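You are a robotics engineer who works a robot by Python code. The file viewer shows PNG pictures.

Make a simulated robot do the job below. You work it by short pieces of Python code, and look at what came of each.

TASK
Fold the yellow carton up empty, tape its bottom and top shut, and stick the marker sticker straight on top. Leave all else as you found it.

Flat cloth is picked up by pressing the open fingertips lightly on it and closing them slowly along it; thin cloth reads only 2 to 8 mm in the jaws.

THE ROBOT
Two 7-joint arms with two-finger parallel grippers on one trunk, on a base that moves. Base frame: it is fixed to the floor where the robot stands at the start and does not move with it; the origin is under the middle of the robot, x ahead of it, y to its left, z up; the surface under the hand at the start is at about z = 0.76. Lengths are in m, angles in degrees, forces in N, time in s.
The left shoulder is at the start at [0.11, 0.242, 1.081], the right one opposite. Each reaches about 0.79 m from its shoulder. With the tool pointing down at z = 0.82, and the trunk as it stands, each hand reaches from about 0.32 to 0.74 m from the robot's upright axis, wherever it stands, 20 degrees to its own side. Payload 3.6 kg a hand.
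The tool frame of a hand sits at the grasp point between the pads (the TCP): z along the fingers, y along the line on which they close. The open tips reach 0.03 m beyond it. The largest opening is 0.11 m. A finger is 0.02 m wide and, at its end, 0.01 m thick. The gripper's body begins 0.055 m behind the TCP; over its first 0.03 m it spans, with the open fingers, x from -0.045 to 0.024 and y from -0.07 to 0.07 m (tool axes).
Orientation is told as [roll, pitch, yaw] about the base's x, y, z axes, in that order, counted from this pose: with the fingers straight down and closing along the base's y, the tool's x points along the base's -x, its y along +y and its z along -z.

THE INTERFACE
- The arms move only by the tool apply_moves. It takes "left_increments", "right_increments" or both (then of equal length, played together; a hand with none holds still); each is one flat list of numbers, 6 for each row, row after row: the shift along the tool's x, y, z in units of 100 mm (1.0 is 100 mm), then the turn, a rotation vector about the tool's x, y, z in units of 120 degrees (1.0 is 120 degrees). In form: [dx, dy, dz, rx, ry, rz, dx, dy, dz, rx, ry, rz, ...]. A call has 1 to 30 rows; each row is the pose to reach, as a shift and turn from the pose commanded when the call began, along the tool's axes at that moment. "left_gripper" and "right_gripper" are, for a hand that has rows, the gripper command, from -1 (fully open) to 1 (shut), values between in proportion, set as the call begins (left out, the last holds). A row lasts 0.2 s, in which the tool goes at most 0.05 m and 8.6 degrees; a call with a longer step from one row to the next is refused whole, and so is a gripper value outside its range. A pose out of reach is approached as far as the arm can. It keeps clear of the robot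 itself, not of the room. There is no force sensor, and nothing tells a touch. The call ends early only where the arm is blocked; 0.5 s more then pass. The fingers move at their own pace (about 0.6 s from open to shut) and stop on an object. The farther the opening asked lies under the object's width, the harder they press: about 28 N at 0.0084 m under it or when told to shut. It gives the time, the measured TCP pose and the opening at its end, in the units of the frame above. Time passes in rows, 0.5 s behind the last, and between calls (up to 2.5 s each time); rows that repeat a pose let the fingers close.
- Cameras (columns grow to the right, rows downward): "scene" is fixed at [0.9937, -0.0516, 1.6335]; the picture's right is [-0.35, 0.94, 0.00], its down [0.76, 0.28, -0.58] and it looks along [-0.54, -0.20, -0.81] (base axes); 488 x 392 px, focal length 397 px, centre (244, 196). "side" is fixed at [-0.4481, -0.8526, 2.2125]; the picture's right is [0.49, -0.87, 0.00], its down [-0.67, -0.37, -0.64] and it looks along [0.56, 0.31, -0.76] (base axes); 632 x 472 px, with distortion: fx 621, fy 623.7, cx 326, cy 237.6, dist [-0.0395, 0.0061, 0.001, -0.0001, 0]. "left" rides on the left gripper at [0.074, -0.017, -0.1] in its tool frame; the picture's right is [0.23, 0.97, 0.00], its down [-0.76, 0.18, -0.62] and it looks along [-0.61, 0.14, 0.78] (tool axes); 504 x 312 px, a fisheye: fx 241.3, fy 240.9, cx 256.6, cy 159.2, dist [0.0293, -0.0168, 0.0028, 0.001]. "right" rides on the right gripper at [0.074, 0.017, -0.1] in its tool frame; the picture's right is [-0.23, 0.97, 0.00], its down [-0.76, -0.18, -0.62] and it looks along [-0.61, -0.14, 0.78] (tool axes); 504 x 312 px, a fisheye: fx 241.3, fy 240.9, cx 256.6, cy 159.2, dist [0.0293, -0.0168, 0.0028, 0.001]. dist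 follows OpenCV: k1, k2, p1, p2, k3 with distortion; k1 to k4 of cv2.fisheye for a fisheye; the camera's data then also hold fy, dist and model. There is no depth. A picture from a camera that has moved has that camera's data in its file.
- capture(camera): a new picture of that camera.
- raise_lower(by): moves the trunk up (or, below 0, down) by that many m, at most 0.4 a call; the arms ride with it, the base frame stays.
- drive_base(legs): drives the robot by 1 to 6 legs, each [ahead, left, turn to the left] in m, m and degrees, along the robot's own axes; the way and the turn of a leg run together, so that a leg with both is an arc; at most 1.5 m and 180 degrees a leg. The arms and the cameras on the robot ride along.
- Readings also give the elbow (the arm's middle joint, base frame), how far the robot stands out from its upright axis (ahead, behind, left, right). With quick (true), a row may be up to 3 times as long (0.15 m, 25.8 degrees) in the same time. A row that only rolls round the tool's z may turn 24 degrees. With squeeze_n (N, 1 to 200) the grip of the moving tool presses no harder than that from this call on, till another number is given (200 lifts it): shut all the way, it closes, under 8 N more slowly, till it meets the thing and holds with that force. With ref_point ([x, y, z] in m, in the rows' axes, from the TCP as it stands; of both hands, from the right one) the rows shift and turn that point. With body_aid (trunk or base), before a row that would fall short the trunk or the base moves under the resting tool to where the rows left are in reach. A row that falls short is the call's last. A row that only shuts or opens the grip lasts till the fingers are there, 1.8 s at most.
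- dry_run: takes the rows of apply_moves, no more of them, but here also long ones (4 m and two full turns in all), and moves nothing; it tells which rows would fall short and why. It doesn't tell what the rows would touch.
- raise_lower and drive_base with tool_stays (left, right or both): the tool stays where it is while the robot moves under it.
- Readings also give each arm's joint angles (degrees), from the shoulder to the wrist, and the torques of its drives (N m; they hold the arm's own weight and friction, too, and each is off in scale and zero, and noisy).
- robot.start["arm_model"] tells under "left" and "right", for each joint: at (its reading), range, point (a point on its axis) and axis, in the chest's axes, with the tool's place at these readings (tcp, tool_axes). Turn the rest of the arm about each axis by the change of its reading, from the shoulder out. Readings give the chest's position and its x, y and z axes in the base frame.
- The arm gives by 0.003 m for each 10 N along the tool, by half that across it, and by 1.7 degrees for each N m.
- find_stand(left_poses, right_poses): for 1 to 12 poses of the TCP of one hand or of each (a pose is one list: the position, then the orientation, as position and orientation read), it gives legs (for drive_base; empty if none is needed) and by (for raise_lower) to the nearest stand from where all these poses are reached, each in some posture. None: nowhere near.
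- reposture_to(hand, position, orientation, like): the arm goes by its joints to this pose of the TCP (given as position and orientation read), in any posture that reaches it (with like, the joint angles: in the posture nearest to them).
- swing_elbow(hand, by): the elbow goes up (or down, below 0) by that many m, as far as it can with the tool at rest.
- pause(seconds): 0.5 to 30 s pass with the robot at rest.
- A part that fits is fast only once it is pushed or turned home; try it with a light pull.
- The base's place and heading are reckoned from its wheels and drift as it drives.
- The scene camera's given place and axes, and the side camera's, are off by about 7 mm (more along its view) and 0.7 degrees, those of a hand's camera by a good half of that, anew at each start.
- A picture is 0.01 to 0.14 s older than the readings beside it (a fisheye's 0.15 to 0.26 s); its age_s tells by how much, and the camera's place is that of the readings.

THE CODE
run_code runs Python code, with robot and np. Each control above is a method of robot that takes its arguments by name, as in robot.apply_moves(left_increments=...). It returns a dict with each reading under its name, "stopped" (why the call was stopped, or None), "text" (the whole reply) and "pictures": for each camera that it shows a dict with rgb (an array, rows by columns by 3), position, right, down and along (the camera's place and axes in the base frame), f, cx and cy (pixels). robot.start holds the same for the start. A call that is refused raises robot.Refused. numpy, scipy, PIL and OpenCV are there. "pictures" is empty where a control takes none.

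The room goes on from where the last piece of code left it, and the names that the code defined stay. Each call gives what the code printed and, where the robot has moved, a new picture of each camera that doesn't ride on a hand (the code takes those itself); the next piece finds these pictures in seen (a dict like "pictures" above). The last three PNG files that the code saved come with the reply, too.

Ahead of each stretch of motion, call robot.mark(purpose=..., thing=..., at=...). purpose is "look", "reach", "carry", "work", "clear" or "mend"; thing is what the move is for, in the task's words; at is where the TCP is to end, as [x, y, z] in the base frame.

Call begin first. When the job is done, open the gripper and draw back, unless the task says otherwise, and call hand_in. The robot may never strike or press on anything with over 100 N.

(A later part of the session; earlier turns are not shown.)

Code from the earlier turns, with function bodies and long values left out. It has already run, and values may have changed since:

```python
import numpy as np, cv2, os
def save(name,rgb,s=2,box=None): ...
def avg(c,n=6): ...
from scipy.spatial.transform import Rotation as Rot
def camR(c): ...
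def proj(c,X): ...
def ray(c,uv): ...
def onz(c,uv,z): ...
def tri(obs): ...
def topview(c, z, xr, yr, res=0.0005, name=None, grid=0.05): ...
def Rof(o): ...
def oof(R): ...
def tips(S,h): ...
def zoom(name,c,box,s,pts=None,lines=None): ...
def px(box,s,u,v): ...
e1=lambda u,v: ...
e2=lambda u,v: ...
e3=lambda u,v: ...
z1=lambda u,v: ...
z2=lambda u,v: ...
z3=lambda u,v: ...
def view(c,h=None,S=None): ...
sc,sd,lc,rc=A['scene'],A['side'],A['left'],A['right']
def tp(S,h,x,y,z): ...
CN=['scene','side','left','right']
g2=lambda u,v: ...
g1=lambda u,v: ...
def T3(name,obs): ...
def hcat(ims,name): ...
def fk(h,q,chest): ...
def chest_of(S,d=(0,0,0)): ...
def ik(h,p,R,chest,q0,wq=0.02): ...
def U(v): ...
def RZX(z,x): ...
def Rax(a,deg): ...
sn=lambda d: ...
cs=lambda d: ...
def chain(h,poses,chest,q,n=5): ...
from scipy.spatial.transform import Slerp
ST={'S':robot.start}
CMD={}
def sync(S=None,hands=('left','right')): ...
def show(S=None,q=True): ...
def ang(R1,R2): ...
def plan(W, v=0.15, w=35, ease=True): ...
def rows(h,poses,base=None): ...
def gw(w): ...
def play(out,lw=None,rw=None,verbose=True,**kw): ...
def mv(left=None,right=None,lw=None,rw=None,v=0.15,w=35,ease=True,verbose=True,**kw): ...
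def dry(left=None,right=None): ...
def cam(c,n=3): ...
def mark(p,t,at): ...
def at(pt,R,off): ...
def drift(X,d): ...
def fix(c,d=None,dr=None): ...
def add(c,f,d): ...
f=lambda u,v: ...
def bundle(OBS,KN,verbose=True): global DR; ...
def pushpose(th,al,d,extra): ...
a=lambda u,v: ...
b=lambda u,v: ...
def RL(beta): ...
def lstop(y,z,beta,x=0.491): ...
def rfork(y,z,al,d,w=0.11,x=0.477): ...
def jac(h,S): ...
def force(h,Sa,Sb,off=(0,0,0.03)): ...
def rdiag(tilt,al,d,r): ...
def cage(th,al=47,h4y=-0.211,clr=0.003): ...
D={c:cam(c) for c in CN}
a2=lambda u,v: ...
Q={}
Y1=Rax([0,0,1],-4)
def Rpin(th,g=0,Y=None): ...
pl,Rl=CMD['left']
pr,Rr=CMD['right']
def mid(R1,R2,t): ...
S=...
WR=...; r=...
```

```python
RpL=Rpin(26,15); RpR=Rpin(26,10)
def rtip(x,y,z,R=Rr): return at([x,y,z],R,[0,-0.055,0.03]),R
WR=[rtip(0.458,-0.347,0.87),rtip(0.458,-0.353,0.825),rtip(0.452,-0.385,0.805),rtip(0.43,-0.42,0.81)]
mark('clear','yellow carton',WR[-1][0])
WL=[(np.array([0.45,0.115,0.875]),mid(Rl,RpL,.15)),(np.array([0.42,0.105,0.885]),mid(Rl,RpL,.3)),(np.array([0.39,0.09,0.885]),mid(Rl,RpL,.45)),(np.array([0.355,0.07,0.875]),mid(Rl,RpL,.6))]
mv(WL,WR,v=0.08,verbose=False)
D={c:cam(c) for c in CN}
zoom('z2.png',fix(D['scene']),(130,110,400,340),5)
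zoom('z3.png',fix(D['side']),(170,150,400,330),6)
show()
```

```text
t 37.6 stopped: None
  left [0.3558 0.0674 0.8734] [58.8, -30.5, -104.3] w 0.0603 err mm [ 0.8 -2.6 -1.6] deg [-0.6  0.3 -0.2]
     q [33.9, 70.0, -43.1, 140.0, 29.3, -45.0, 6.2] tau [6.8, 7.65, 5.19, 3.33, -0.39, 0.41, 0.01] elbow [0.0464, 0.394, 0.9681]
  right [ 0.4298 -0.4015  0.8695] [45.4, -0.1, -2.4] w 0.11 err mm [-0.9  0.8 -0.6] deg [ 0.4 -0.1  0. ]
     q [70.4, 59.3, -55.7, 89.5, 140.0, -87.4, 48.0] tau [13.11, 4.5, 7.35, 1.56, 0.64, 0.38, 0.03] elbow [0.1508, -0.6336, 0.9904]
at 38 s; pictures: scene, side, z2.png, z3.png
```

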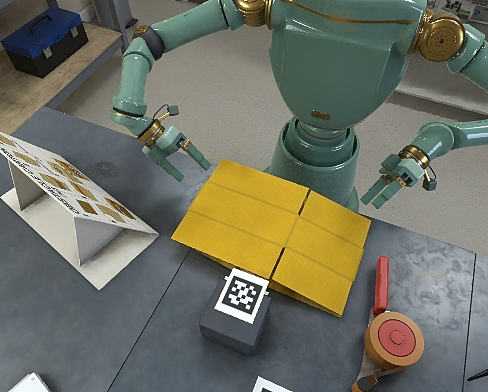

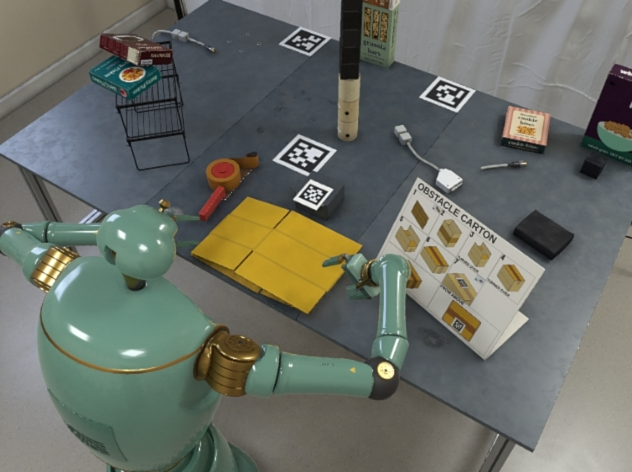

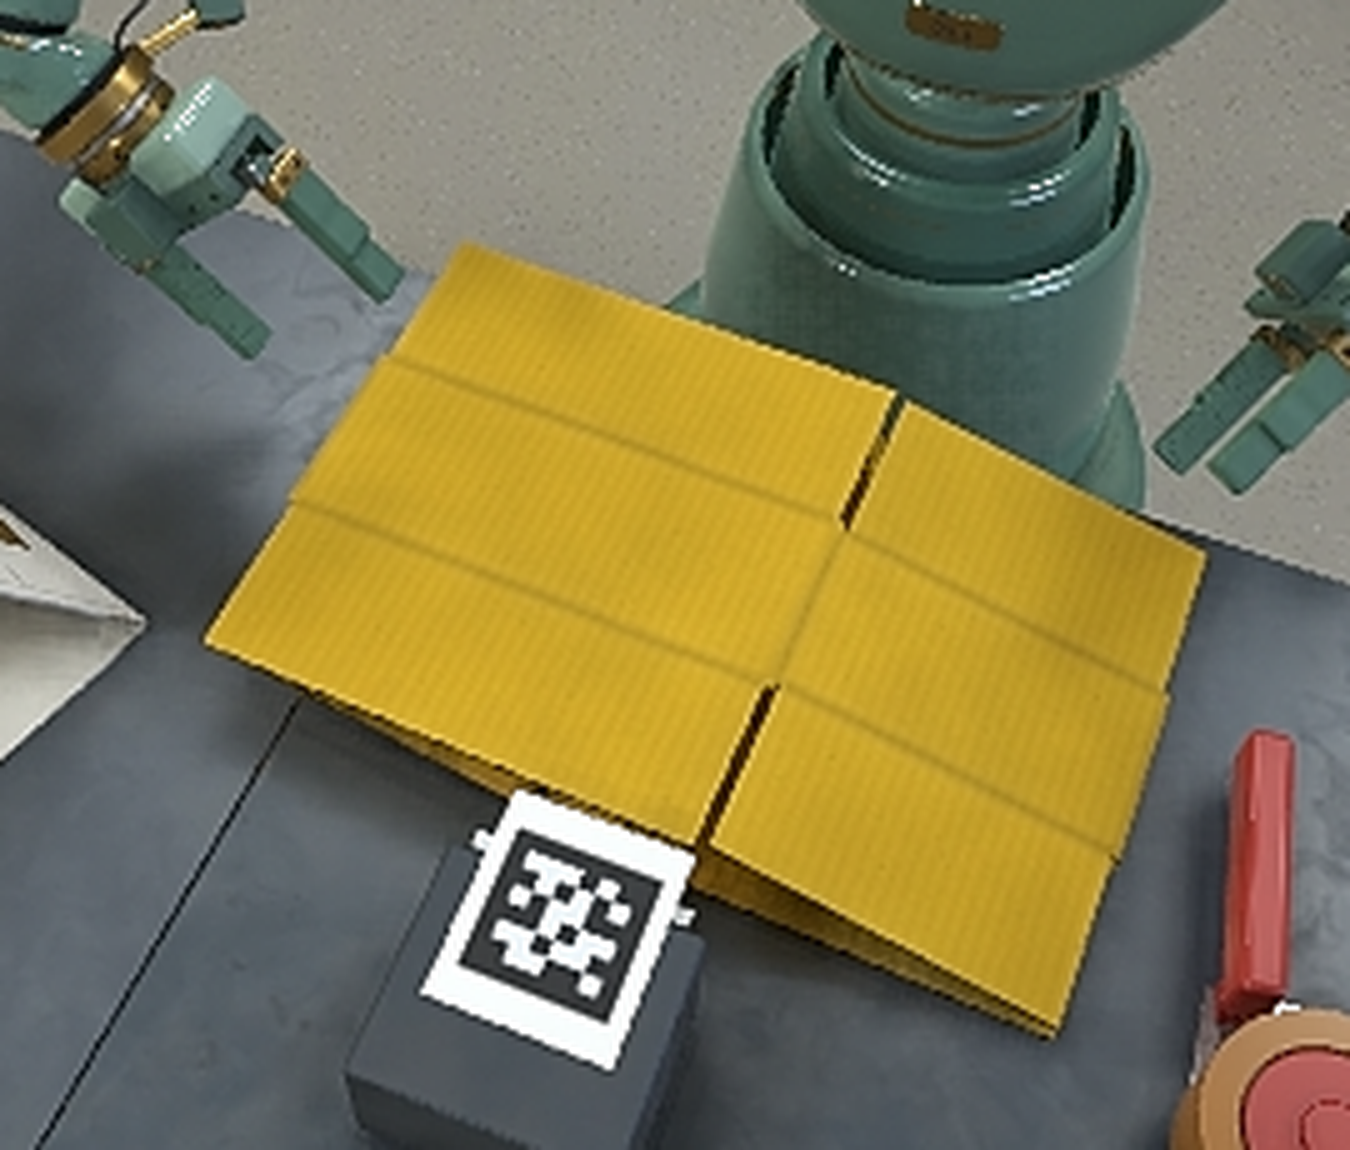

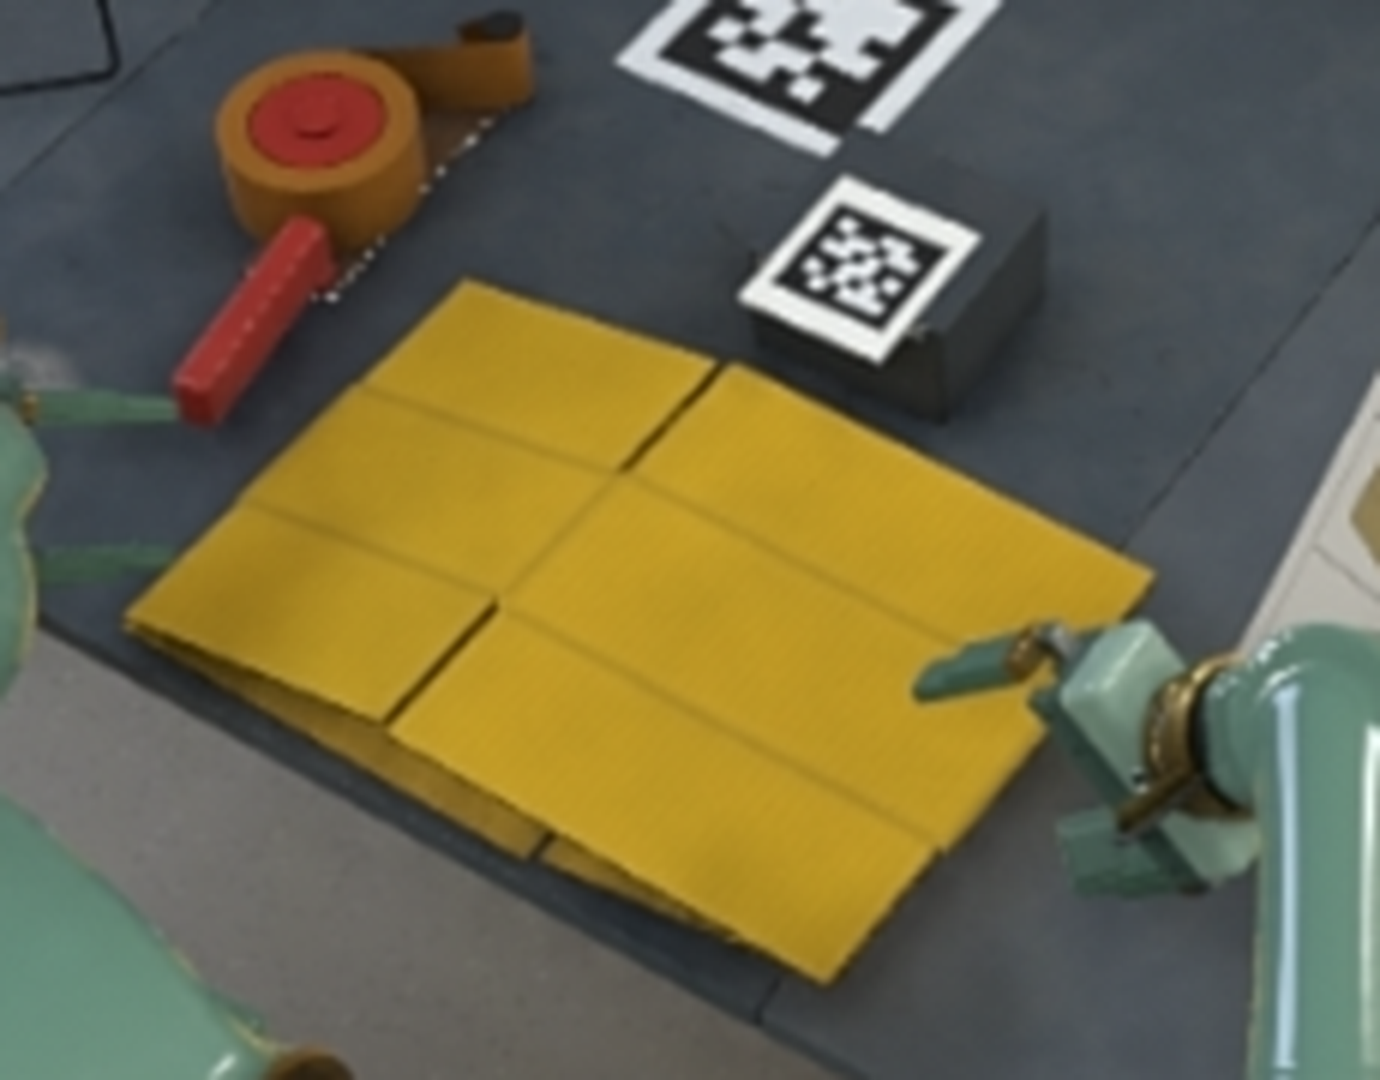

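```python
Q={}
for k,(u1,u2) in dict(Bnr=((465,240),(826,985)),Bns=((896,393),(390,728)),Anl=((1208,553),(126,618)),h2n=((846,530),(496,604)),h2f=((774,686),(621,472)),Afl=((1057,1027),(465,280)),h3n=((383,355),(944,852)),Bfr=((203,641),(1155,575)),Afs=((709,846),(717,362))).items():
    Q[k]=T3(k,[(sc,a2(*u1)),(sd,b(*u2))])
print('A slope',np.degrees(np.arctan2(Q['Bns'][2]-Q['Anl'][2],Q['Anl'][1]-Q['Bns'][1])),'B slope',np.degrees(np.arctan2(Q['Bnr'][2]-Q['Bns'][2],Q['Bns'][1]-Q['Bnr'][1])))
print('Cnr',onz(fix(sd),b(527,859),0.762))
zoom('z1.png',fix(D['left']),(0,0,504,312),3)
zoom('z2.png',fix(D['right']),(0,0,504,312),3)
```

```text
Bnr [ 0.3206 -0.3487  0.8045] [[0.0, -0.0], [-0.0, -0.0]]
Bns [ 0.3419 -0.0971  0.806 ] [[0.0, -0.0], [-0.0, -0.0]]
Anl [0.3557 0.078  0.7665] [[-0.1, 0.0], [-0.1, -0.0]]
h2n [ 0.4311 -0.0981  0.8027] [[0.3, -0.1], [0.2, 0.0]]
h2f [ 0.53   -0.1065  0.8055] [[0.1, -0.0], [0.1, 0.0]]
Afl [0.6291 0.058  0.7687] [[0.5, -0.1], [0.3, 0.1]]
h3n [ 0.4102 -0.3592  0.8033] [[0.1, -0.0], [0.1, -0.0]]
Bfr [ 0.6017 -0.3694  0.8057] [[0.2, -0.0], [0.1, -0.0]]
Afs [ 0.6173 -0.1098  0.805 ] [[0.4, -0.1], [0.3, 0.0]]
A slope 12.708007518488122 B slope -0.33639606113604903
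Cnr [ 0.33493749 -0.17453246  0.762     ]
at 38 s; pictures: z1.png, z2.png
```

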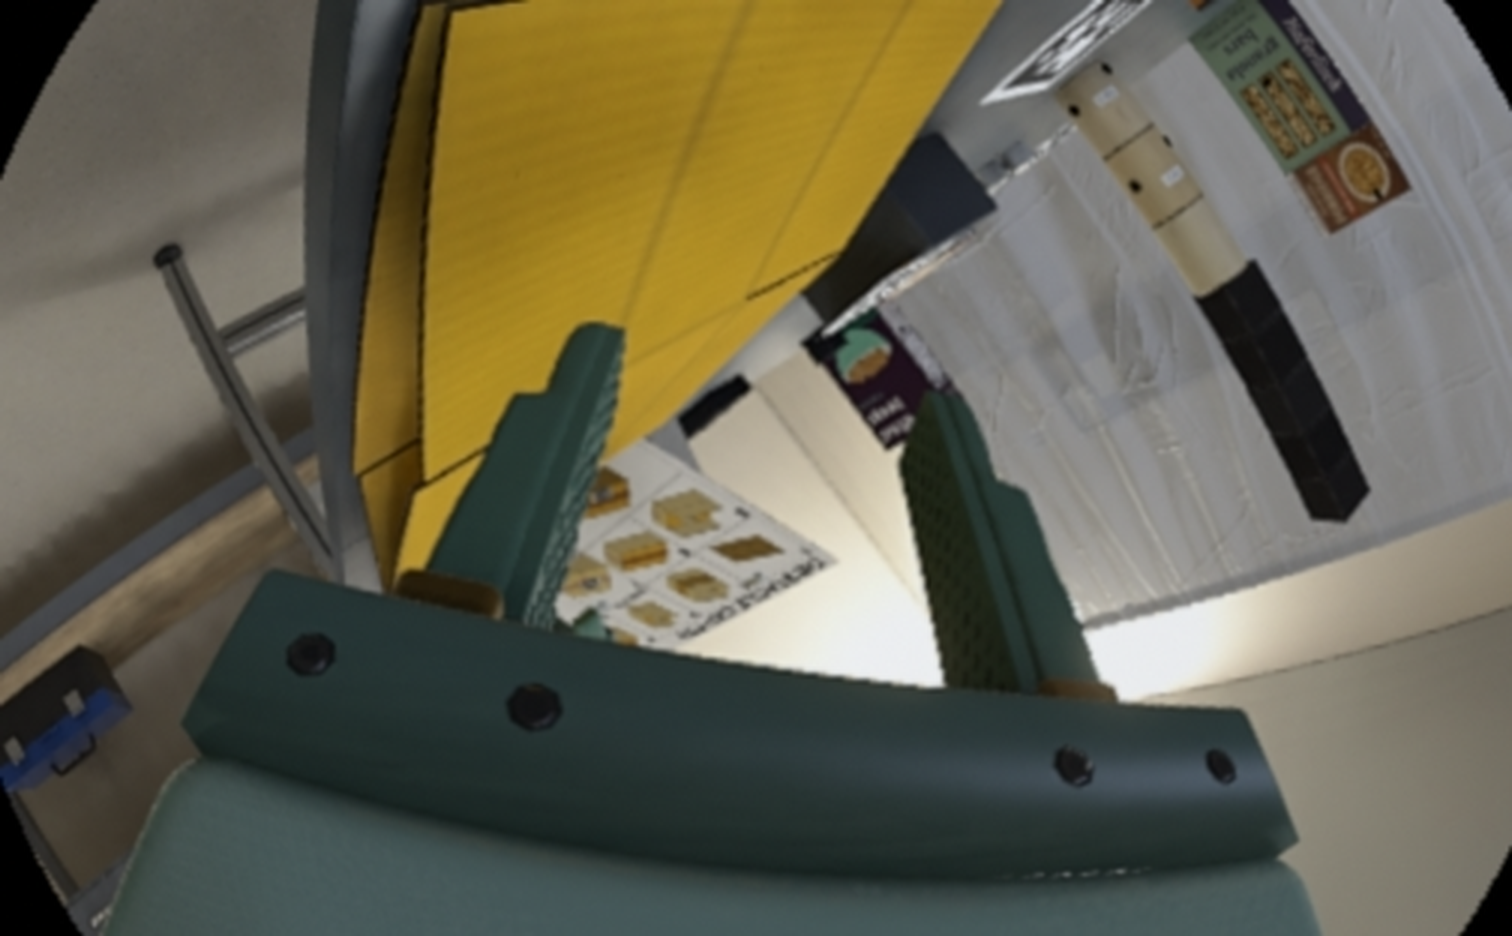

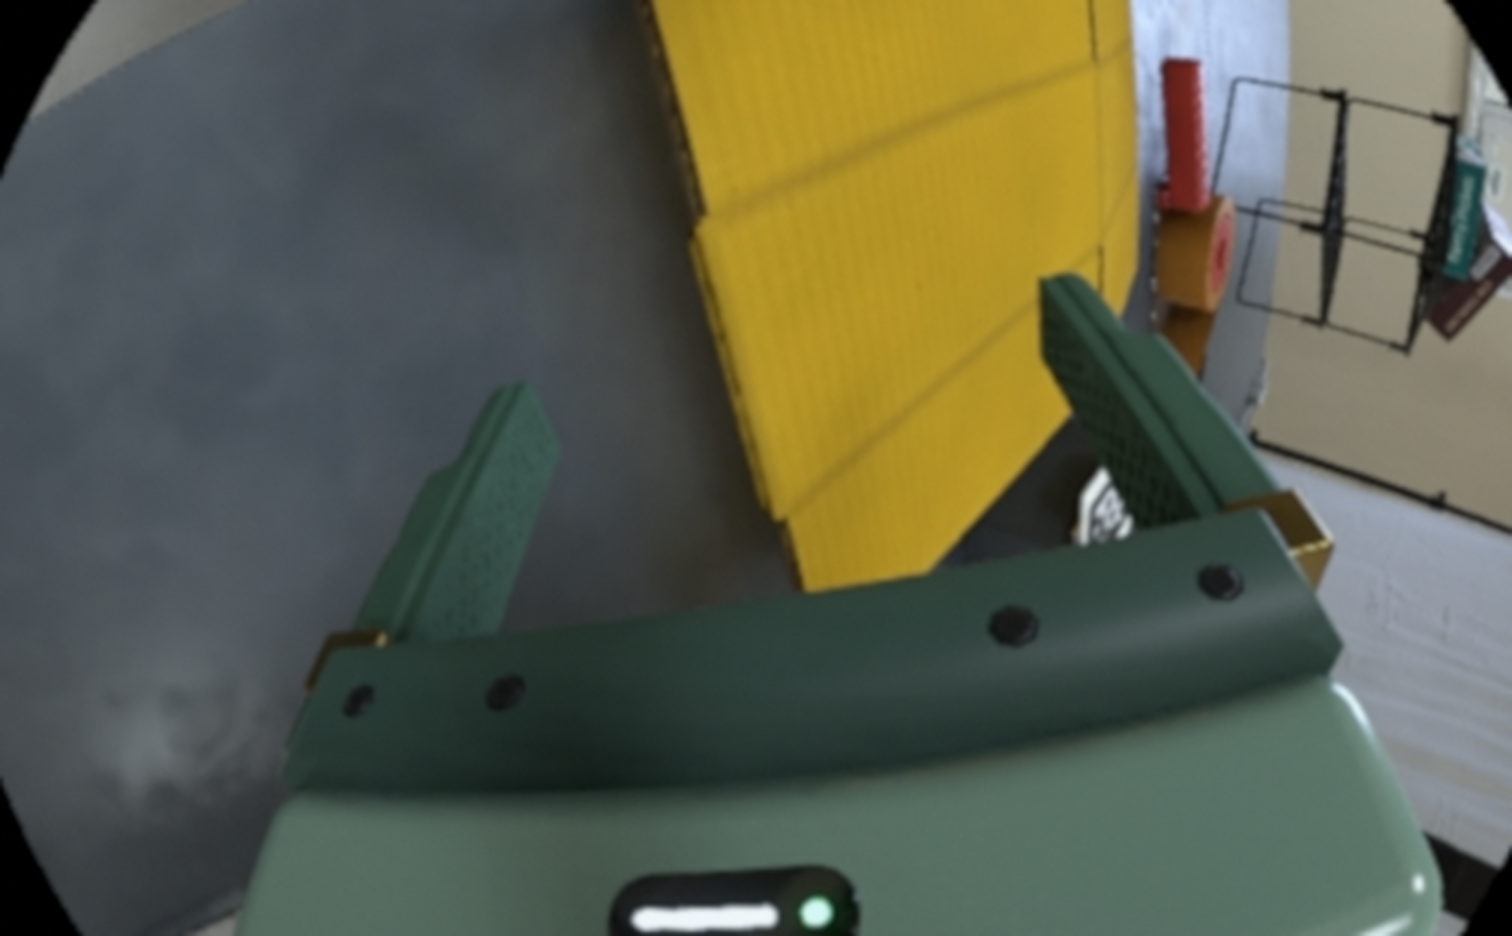

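```python
Y1=Rax([0,0,1],-4.5)
RpL=Rpin(12.7,15); RpR=Rpin(25,10)
pinL=np.array([0.372,-0.0553,0.794]); preL=pinL-0.069*RpL[:,2]
pl,Rl=CMD['left']; pr,Rr=CMD['right']
WL=[(np.array([0.318,0.015,0.83]),mid(Rl,RpL,.6)),(preL,RpL)]
WR=[(np.array([0.345,-0.385,0.868]),mid(Rr,RpR,.55)),(np.array([0.272,-0.29,0.825]),RpR)]
r=dry(WL+[(pinL,RpL)],WR+[WR[-1]])
print(preL)
```

```text
right hand would fall short: row 2 (row 2: joint 4 at its end (1 is at the shoulder); short by 0.11 m and 40.0 degrees; another posture of the arm reaches the last pose; with body_aid the robot looks for a place from which the rows are in reach)
[ 0.30692346 -0.0327029   0.79007387]
at 38 s; pictures: scene, side
```

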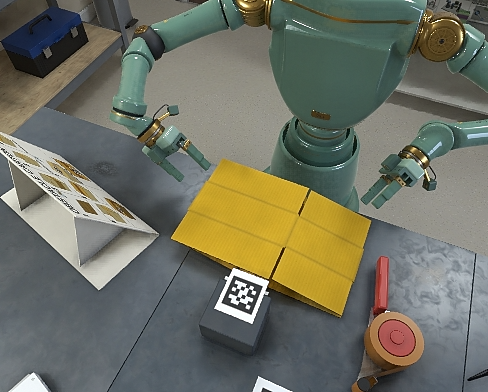

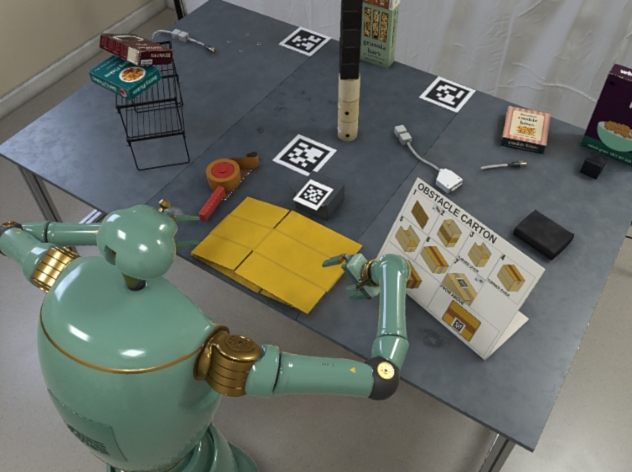

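```python
import io,contextlib
def dq(left=None,right=None):
    a={}
    if left is not None: a['left_increments']=rows('left',left)
    if right is not None: a['right_increments']=rows('right',right)
    return robot.dry_run(**a)['text']
for w1,t1,w2,t2 in [((0.375,-0.36,0.868),.55,(0.315,-0.31,0.85),.85),((0.39,-0.35,0.875),.6,(0.33,-0.30,0.86),.9),((0.345,-0.385,0.85),.4,(0.29,-0.33,0.83),.7)]:
    WR=[(np.array(w1),mid(Rr,RpR,t1)),(np.array(w2),mid(Rr,RpR,t2)),(np.array([0.275,-0.28,0.82]),RpR)]
    print(dq(None,WR))
```

```text
every row is in reach
every row is in reach
right hand would fall short: row 2, 3 (row 2: joint 4 at its end (1 is at the shoulder); short by 0.037 m and 14.0 degrees; another posture of the arm reaches the last pose; with body_aid the robot looks for a place from which the rows are in reach)
at 38 s; pictures: scene, side
```

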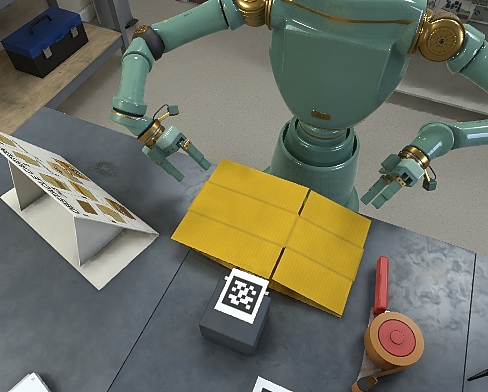

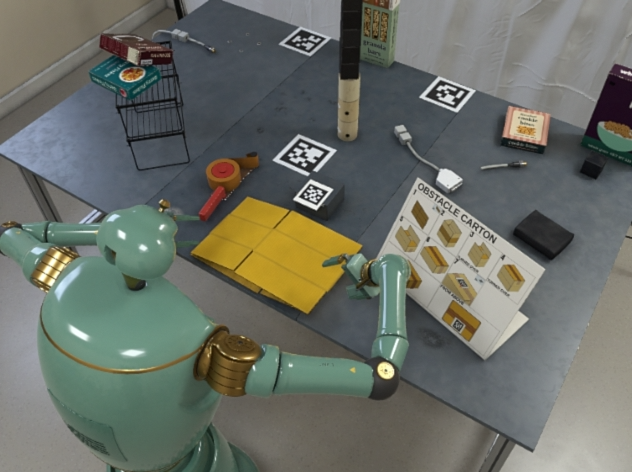

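```python
WL=[(np.array([0.332,0.035,0.85]),mid(Rl,RpL,.4)),(np.array([0.308,-0.005,0.815]),mid(Rl,RpL,.8)),(preL,RpL)]
WR=[(np.array([0.375,-0.36,0.872]),mid(Rr,RpR,.55)),(np.array([0.315,-0.305,0.856]),mid(Rr,RpR,.85)),(np.array([0.275,-0.275,0.825]),RpR)]
t_=dq(WL,WR); print(t_)
if 'every row' in t_:
    mark('reach','yellow carton',preL)
    mv(WL,WR,lw=0.018,rw=0.022,v=0.10,w=32)
    D={c:cam(c) for c in CN}
    S=ST['S']
    zoom('z1.png',fix(D['left']),(0,0,504,312),3,[Q['Bns'],Q['Anl'],Q['h2n'],pinL,pinL-0.026*RpL[:,2]])
    zoom('z2.png',fix(D['right']),(0,0,504,312),3,[Q['Bnr'],Q['Bns'],Q['Anl']])
```

```text
every row is in reach
t 42.2 stopped: None
  left [ 0.3073 -0.0383  0.7908] [93.6, -13.2, -110.2] w 0.0187 err mm [ 0.4 -5.6  0.7] deg [-1.   0.1 -0.3]
     q [4.8, 33.0, -48.4, 121.9, -72.4, -41.0, 28.9] tau [2.9, 2.52, 1.91, 6.94, -0.5, -0.23, 0.05] elbow [-0.0445, 0.2567, 0.8084]
  right [ 0.2749 -0.2734  0.8248] [94.2, -24.2, -105.3] w 0.0217 err mm [-0.1  1.6 -0.2] deg [0.5 0.3 0. ]
     q [-2.2, 19.7, -51.1, 126.4, -68.5, -79.5, 168.3] tau [2.16, -0.37, 0.2, 5.88, -0.73, -0.15, 0.07] elbow [-0.0805, -0.463, 0.7867]
at 42 s; pictures: scene, side, z1.png, z2.png
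```

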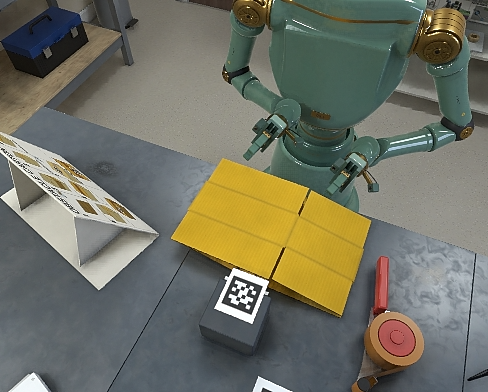

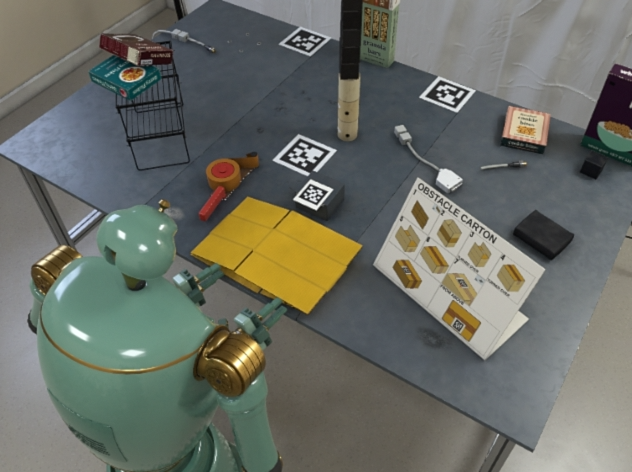

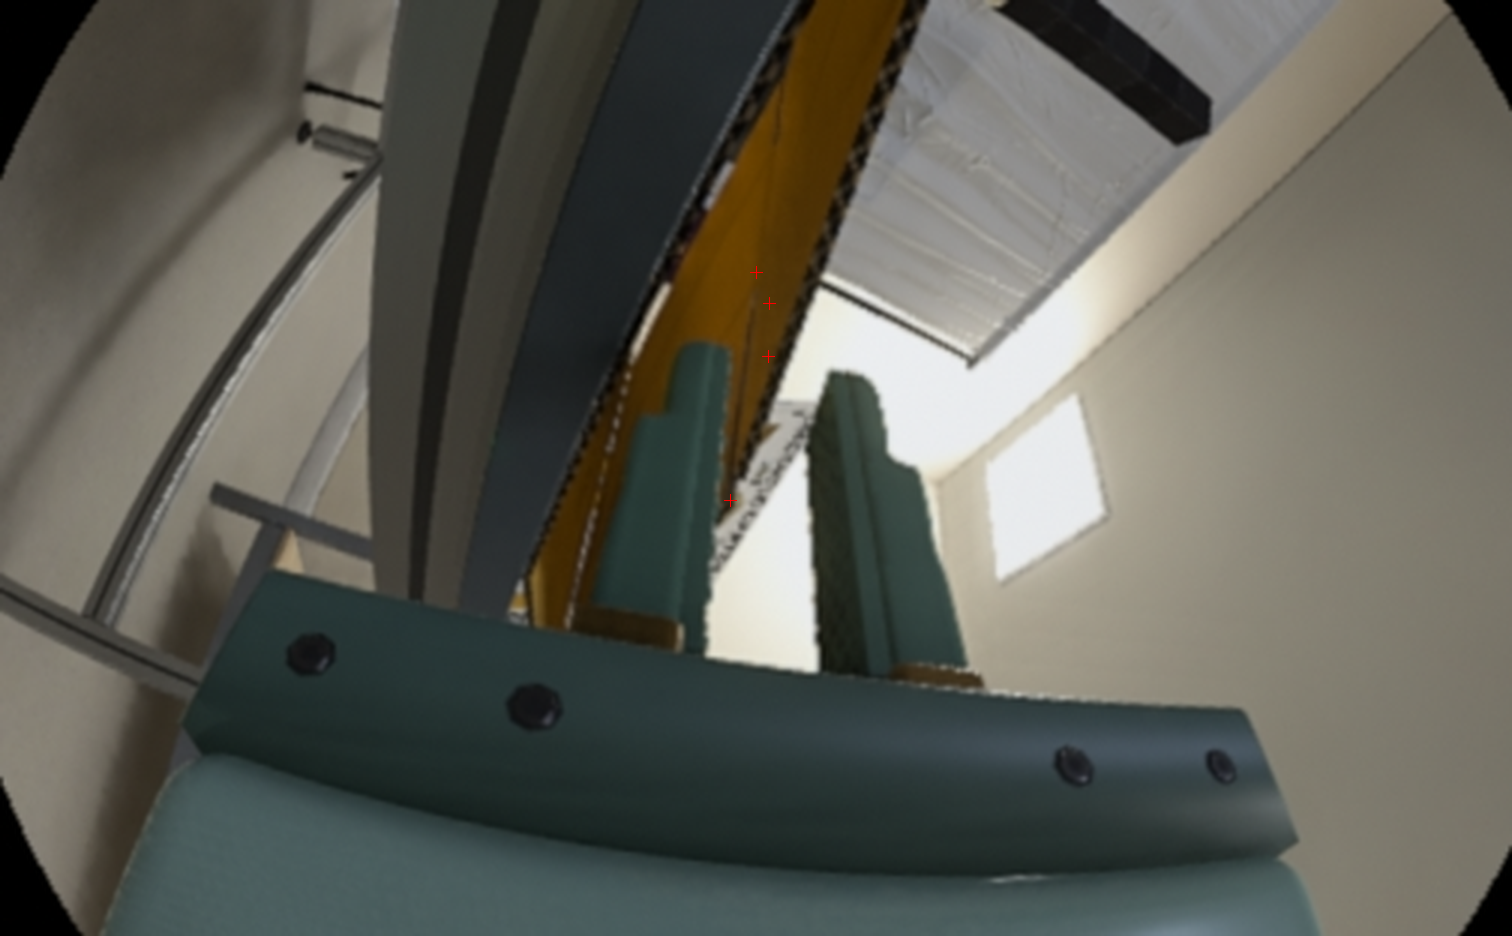

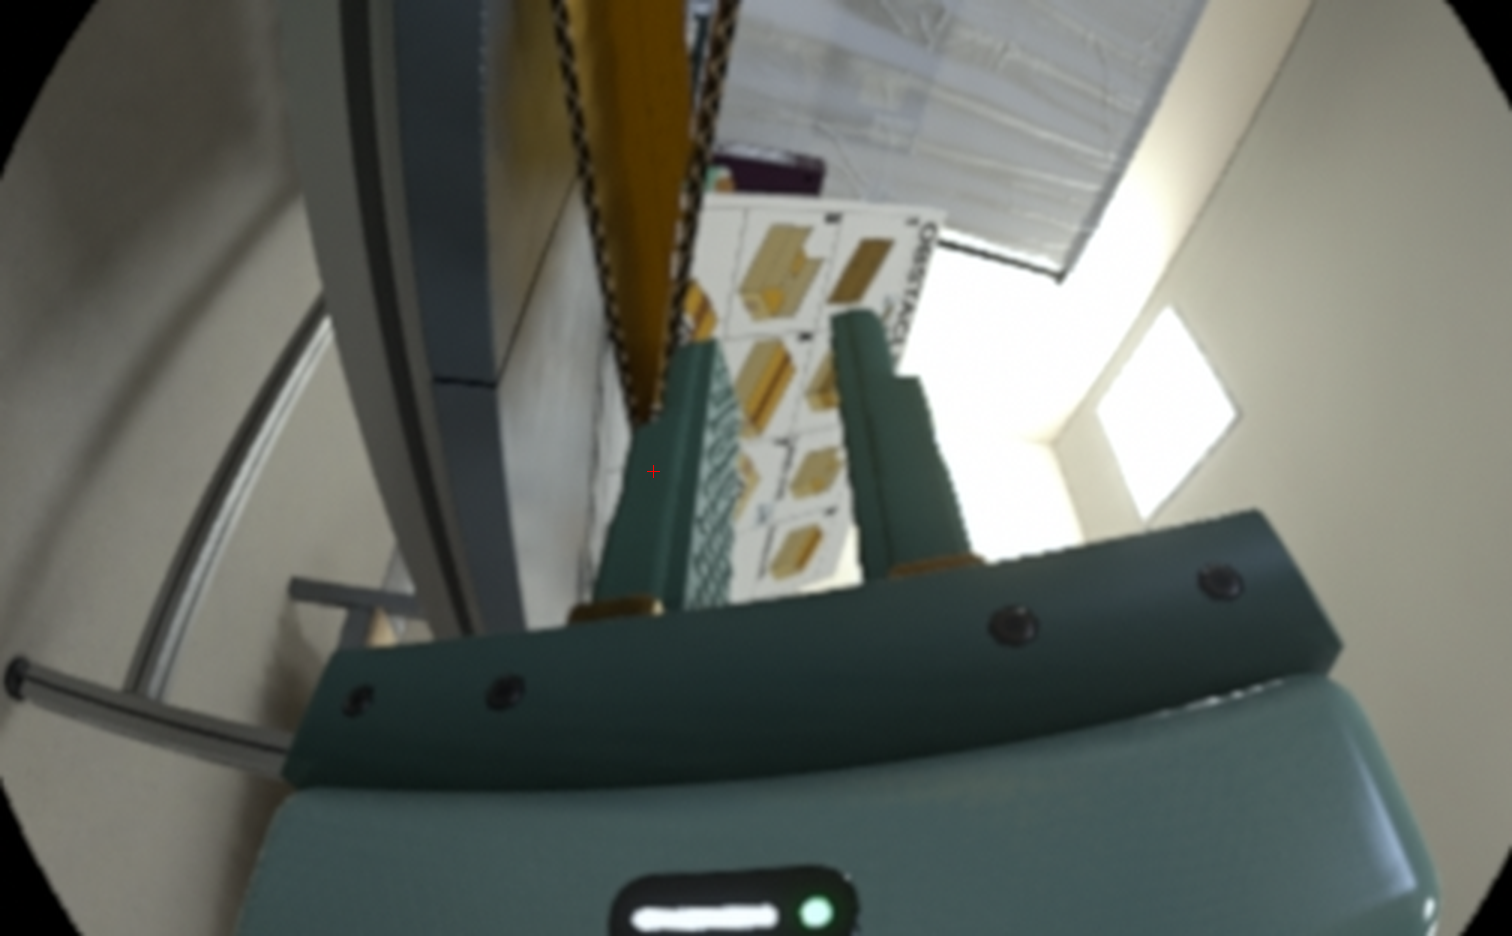

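```python
sync()
pl,Rl=CMD['left']
pinL=pl+0.066*Rl[:,2]
mark('reach','yellow carton',pinL)
mv([(pinL,Rl)],v=0.07,verbose=False)
Sa=ST['S']
D={c:cam(c) for c in ['left']}
zoom('z1.png',fix(D['left']),(0,0,504,312),2.5)
S=play({'left':[CMD['left']]},lw=0.0)
D={c:cam(c) for c in CN}
zoom('z2.png',fix(D['left']),(0,0,504,312),2.5)
zoom('z3.png',fix(D['side']),(150,150,400,350),6)
```

```text
t 44.4 stopped: None
  left [ 0.3701 -0.0603  0.7952] [93.9, -12.6, -109.9] w 0.0031 err mm [ 0.7 -0.1  0.4] deg [ 0.5 -0.5  0.4]
     q [14.6, 26.1, -47.6, 114.1, -63.7, -37.6, 20.6] tau [4.25, 1.41, 1.71, 5.92, 0.11, 0.03, 0.34] elbow [0.0049, 0.2226, 0.7922]
  right [ 0.2753 -0.2734  0.8253] [94.2, -24.2, -105.3] w 0.0217 err mm [0.4 0.  0.5] deg [0. 0. 0.]
     q [-2.1, 19.7, -51.0, 126.4, -68.4, -79.4, 168.2] tau [1.58, -0.94, 0.06, 5.77, -0.78, -0.21, 0.02] elbow [-0.0805, -0.463, 0.7867]
at 44 s; pictures: scene, side, z1.png, z2.png, z3.png
```

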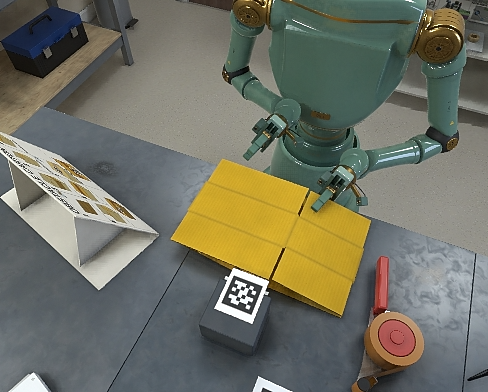

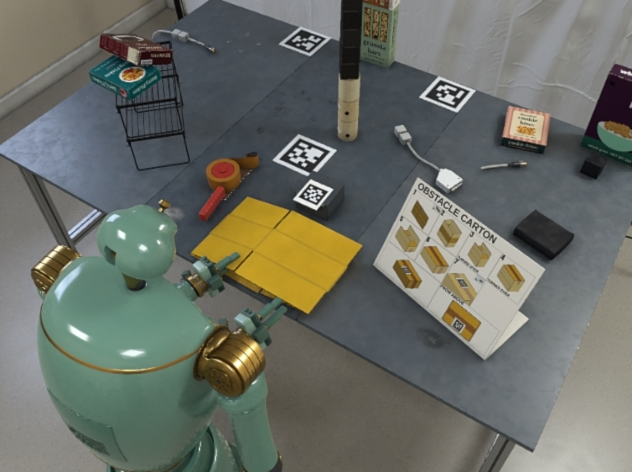

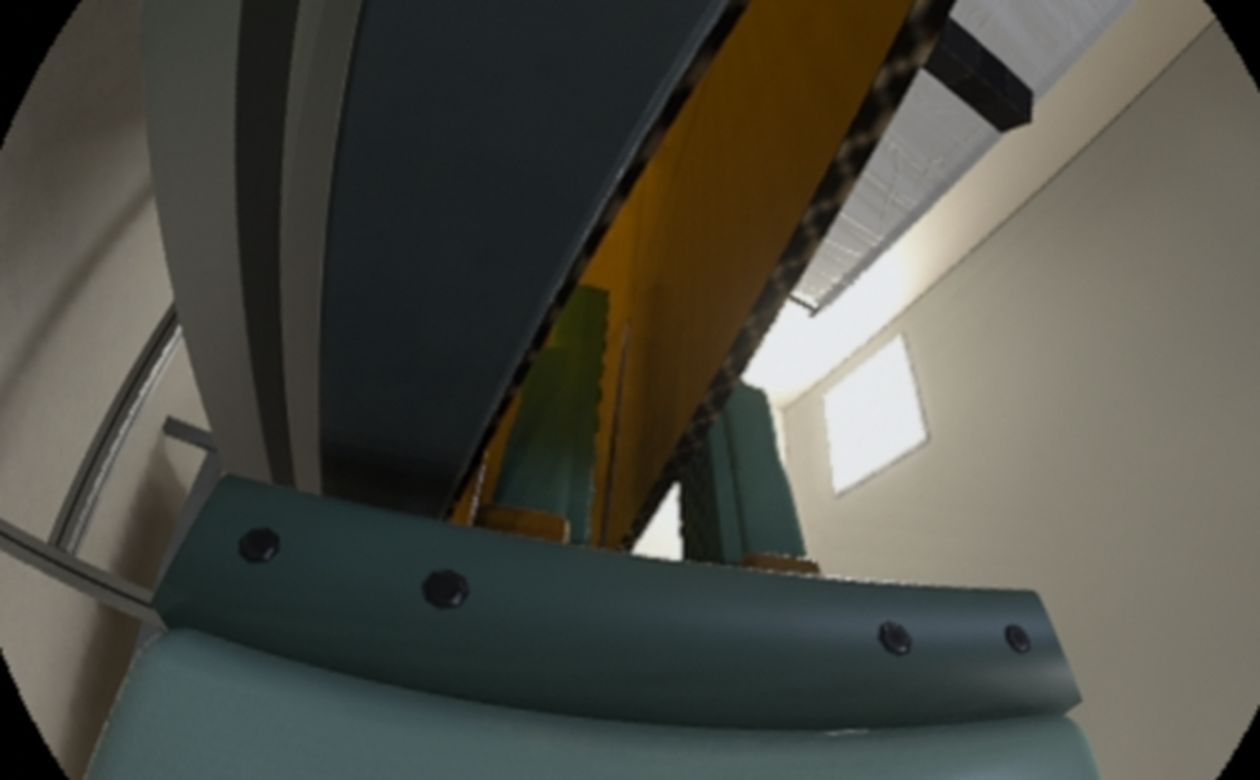

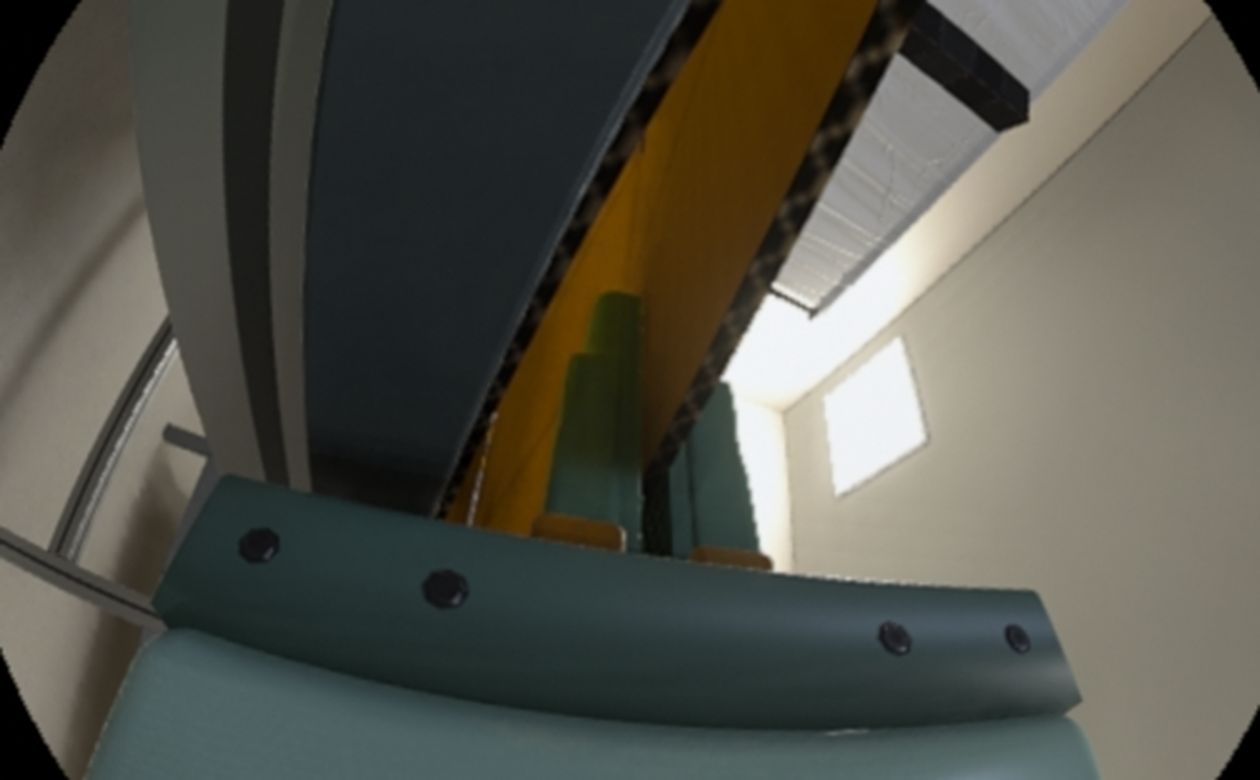

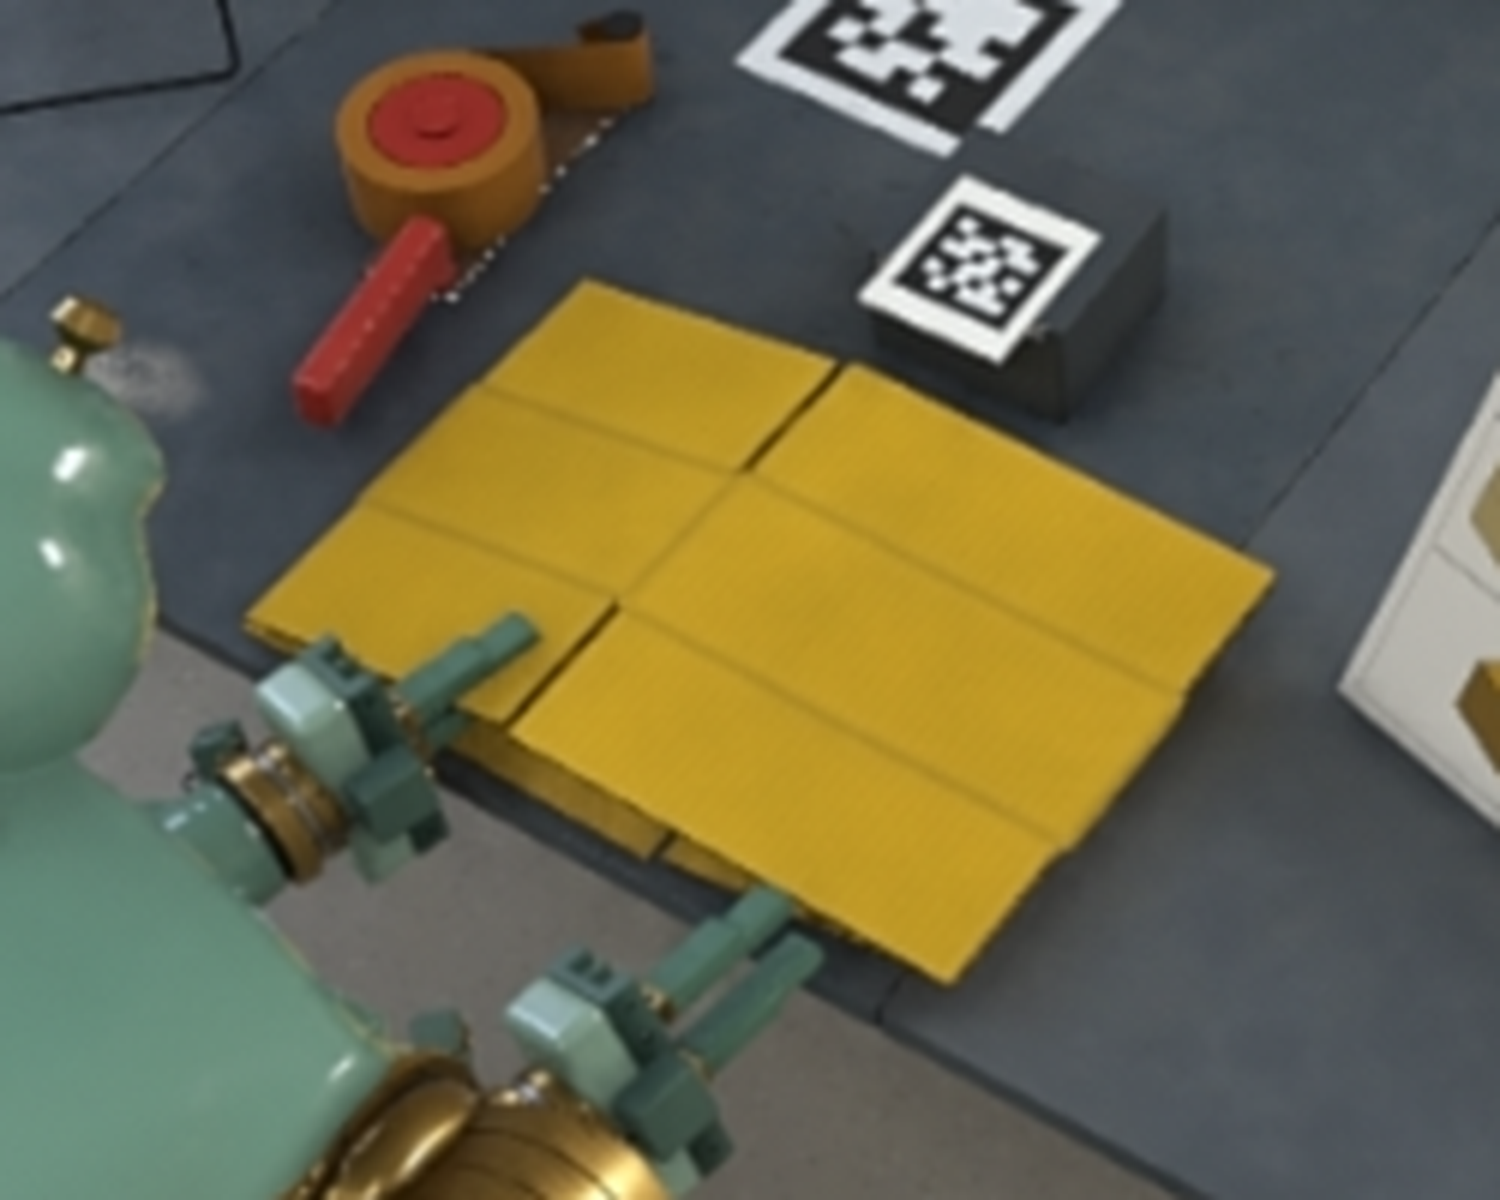

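```python
ex1=Y1@np.array([1.,0,0]); ey1=Y1@np.array([0,1.,0])
H1=np.array([0.3557,0.080,0.762]); pl,Rl=CMD['left']
def about(pose,c,axis,deg,shift=(0,0,0)):
    Rm=Rax(axis,deg); return c+Rm@(pose[0]-c)+np.array(shift),Rm@pose[1]
WL=[about((pl,Rl),H1,ex1,-d,(0,0,0.001)) for d in (12,24,37)]
pr,Rr=CMD['right']; RpR=Rpin(50,10); tgt=np.array([0.277,-0.24,0.885])
WR=[(pr+(tgt-pr)*t,mid(Rr,RpR,t)) for t in (.33,.66,1)]
t_=dq(WL,WR); print(t_)
if 'every row' in t_:
    mark('work','yellow carton',WL[-1][0])
    mv(WL,WR,v=0.08,w=22)
    D={c:cam(c) for c in CN}
    zoom('z1.png',fix(D['right']),(0,0,504,312),3)
    zoom('z2.png',fix(D['scene']),(130,110,400,340),5)
    zoom('z3.png',fix(D['side']),(170,150,400,330),6)
```

```text
right hand would fall short: row 2, 3 (row 2: the arm would meet the robot's body; short by 0.014 m and 5.0 degrees; the last pose is in reach with the trunk moved by 0.05 m; with body_aid the robot looks for a place from which the rows are in reach)
at 44 s; pictures: scene, side
```

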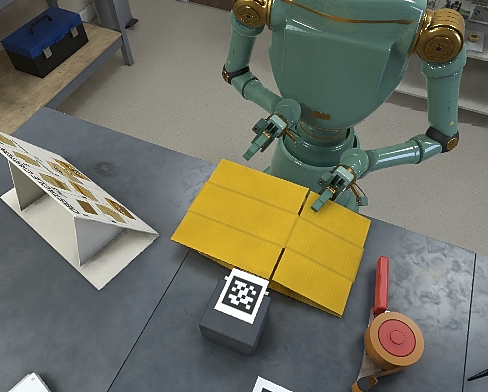

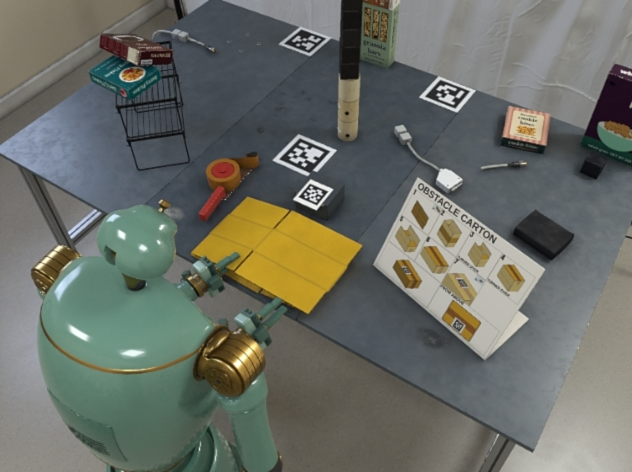

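```python
mark('work','yellow carton',CMD['left'][0])
S=robot.raise_lower(by=0.12,tool_stays='both'); ST['S']=S; print(S['text']); show(q=False); sync()
pl,Rl=CMD['left']; pr,Rr=CMD['right']
WL=[about((pl,Rl),H1,ex1,-d,(0,0,0.001)) for d in (12,24,37)]
WR=[(pr+(tgt-pr)*t,mid(Rr,RpR,t)) for t in (.33,.66,1)]
t_=dq(WL,WR); print(t_)
```

```text
time: 45.6
left_position: [0.3692, -0.0606, 0.7941]
left_orientation: [93.7, -12.2, -109.9]
left_width: 0.0031
left_joint angles: [14.7, 25.2, -49.5, 105.7, -73.6, -37.2, 32.4]
left_joint torques: [4.37, 0.09, 1.73, 5.48, 0.38, 0.2, 0.48]
left_elbow: [-0.0002, 0.2147, 0.8198]
right_position: [0.2752, -0.2735, 0.8247]
right_orientation: [94.1, -24.2, -105.3]
right_width: 0.0217
right_joint angles: [-7.1, 15.3, -44.8, 119.1, -75.7, -70.9, 172.3]
right_joint torques: [2.25, -0.94, -0.51, 5.81, -0.82, -0.29, 0.06]
right_elbow: [-0.1074, -0.4414, 0.8168]
right hand out of reach, approached as far as the arm can: row 1
trunk travel left (down, up): [-0.231, 0.532]
robot x, y, heading: [-0.1249, -0.1367, 0.5]
stands out: [0.525, 0.318, 0.427, 0.373]
chest position: [-0.0449, -0.1364, 1.1166]
chest axes: [[0.9761, 0.0084, -0.2171], [-0.0086, 1.0, 0.0], [0.2171, 0.0018, 0.9762]]
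t 45.6 stopped: None
  left [ 0.3692 -0.0606  0.7941] [93.7, -12.2, -109.9] w 0.0031 err mm [-0.2 -0.4 -0.7] deg [ 0.9 -0.4  0.3]
  right [ 0.2752 -0.2735  0.8247] [94.1, -24.2, -105.3] w 0.0217 err mm [ 0.3 -0.1 -0.1] deg [ 0.   0.1 -0. ]
every row is in reach
at 46 s; pictures: scene, side
```

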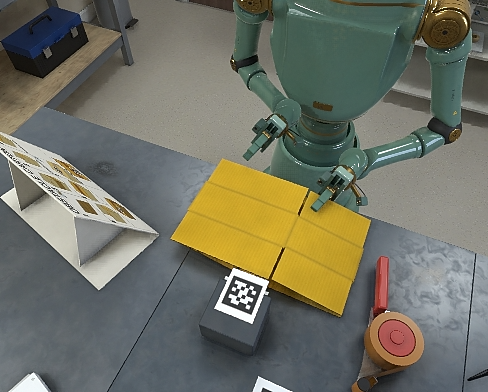

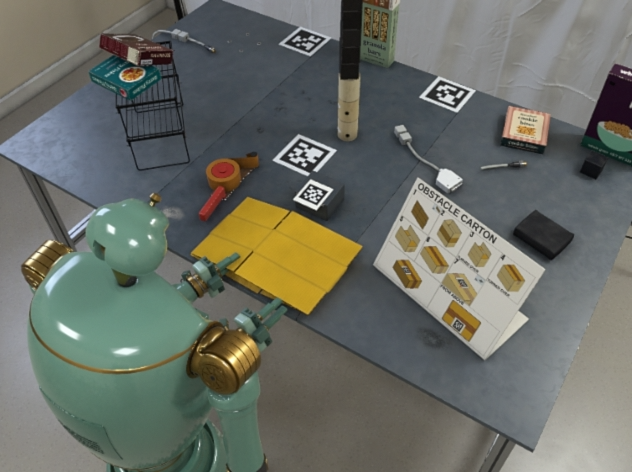

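```python
mark('work','yellow carton',WL[-1][0])
mv(WL,WR,v=0.08,w=22)
D={c:cam(c) for c in CN}
zoom('z1.png',fix(D['right']),(0,0,504,312),3)
zoom('z2.png',fix(D['scene']),(130,110,400,340),5)
zoom('z3.png',fix(D['side']),(170,150,400,330),6)
```

```text
t 48.1 stopped: None
  left [ 0.376  -0.0132  0.872 ] [107.2, -47.1, -117.2] w 0.0031 err mm [ 3.1  0.2 -0.4] deg [ 0.3 -0.  -0.3]
     q [8.9, 25.7, -37.1, 117.0, -74.0, -33.0, 62.5] tau [2.95, 2.2, 2.11, 5.68, 0.37, 0.19, 0.58] elbow [-0.0239, 0.2243, 0.8243]
  right [ 0.2748 -0.2404  0.884 ] [102.4, -48.9, -110.5] w 0.0217 err mm [-2.2 -0.4 -1. ] deg [-0.1 -0.5 -0.1]
     q [-2.9, 13.1, -50.5, 124.9, -75.0, -71.9, 137.5] tau [2.59, -2.62, -0.48, 5.7, -0.8, -0.23, 0.03] elbow [-0.0857, -0.4299, 0.8107]
at 48 s; pictures: scene, side, z1.png, z2.png, z3.png
```

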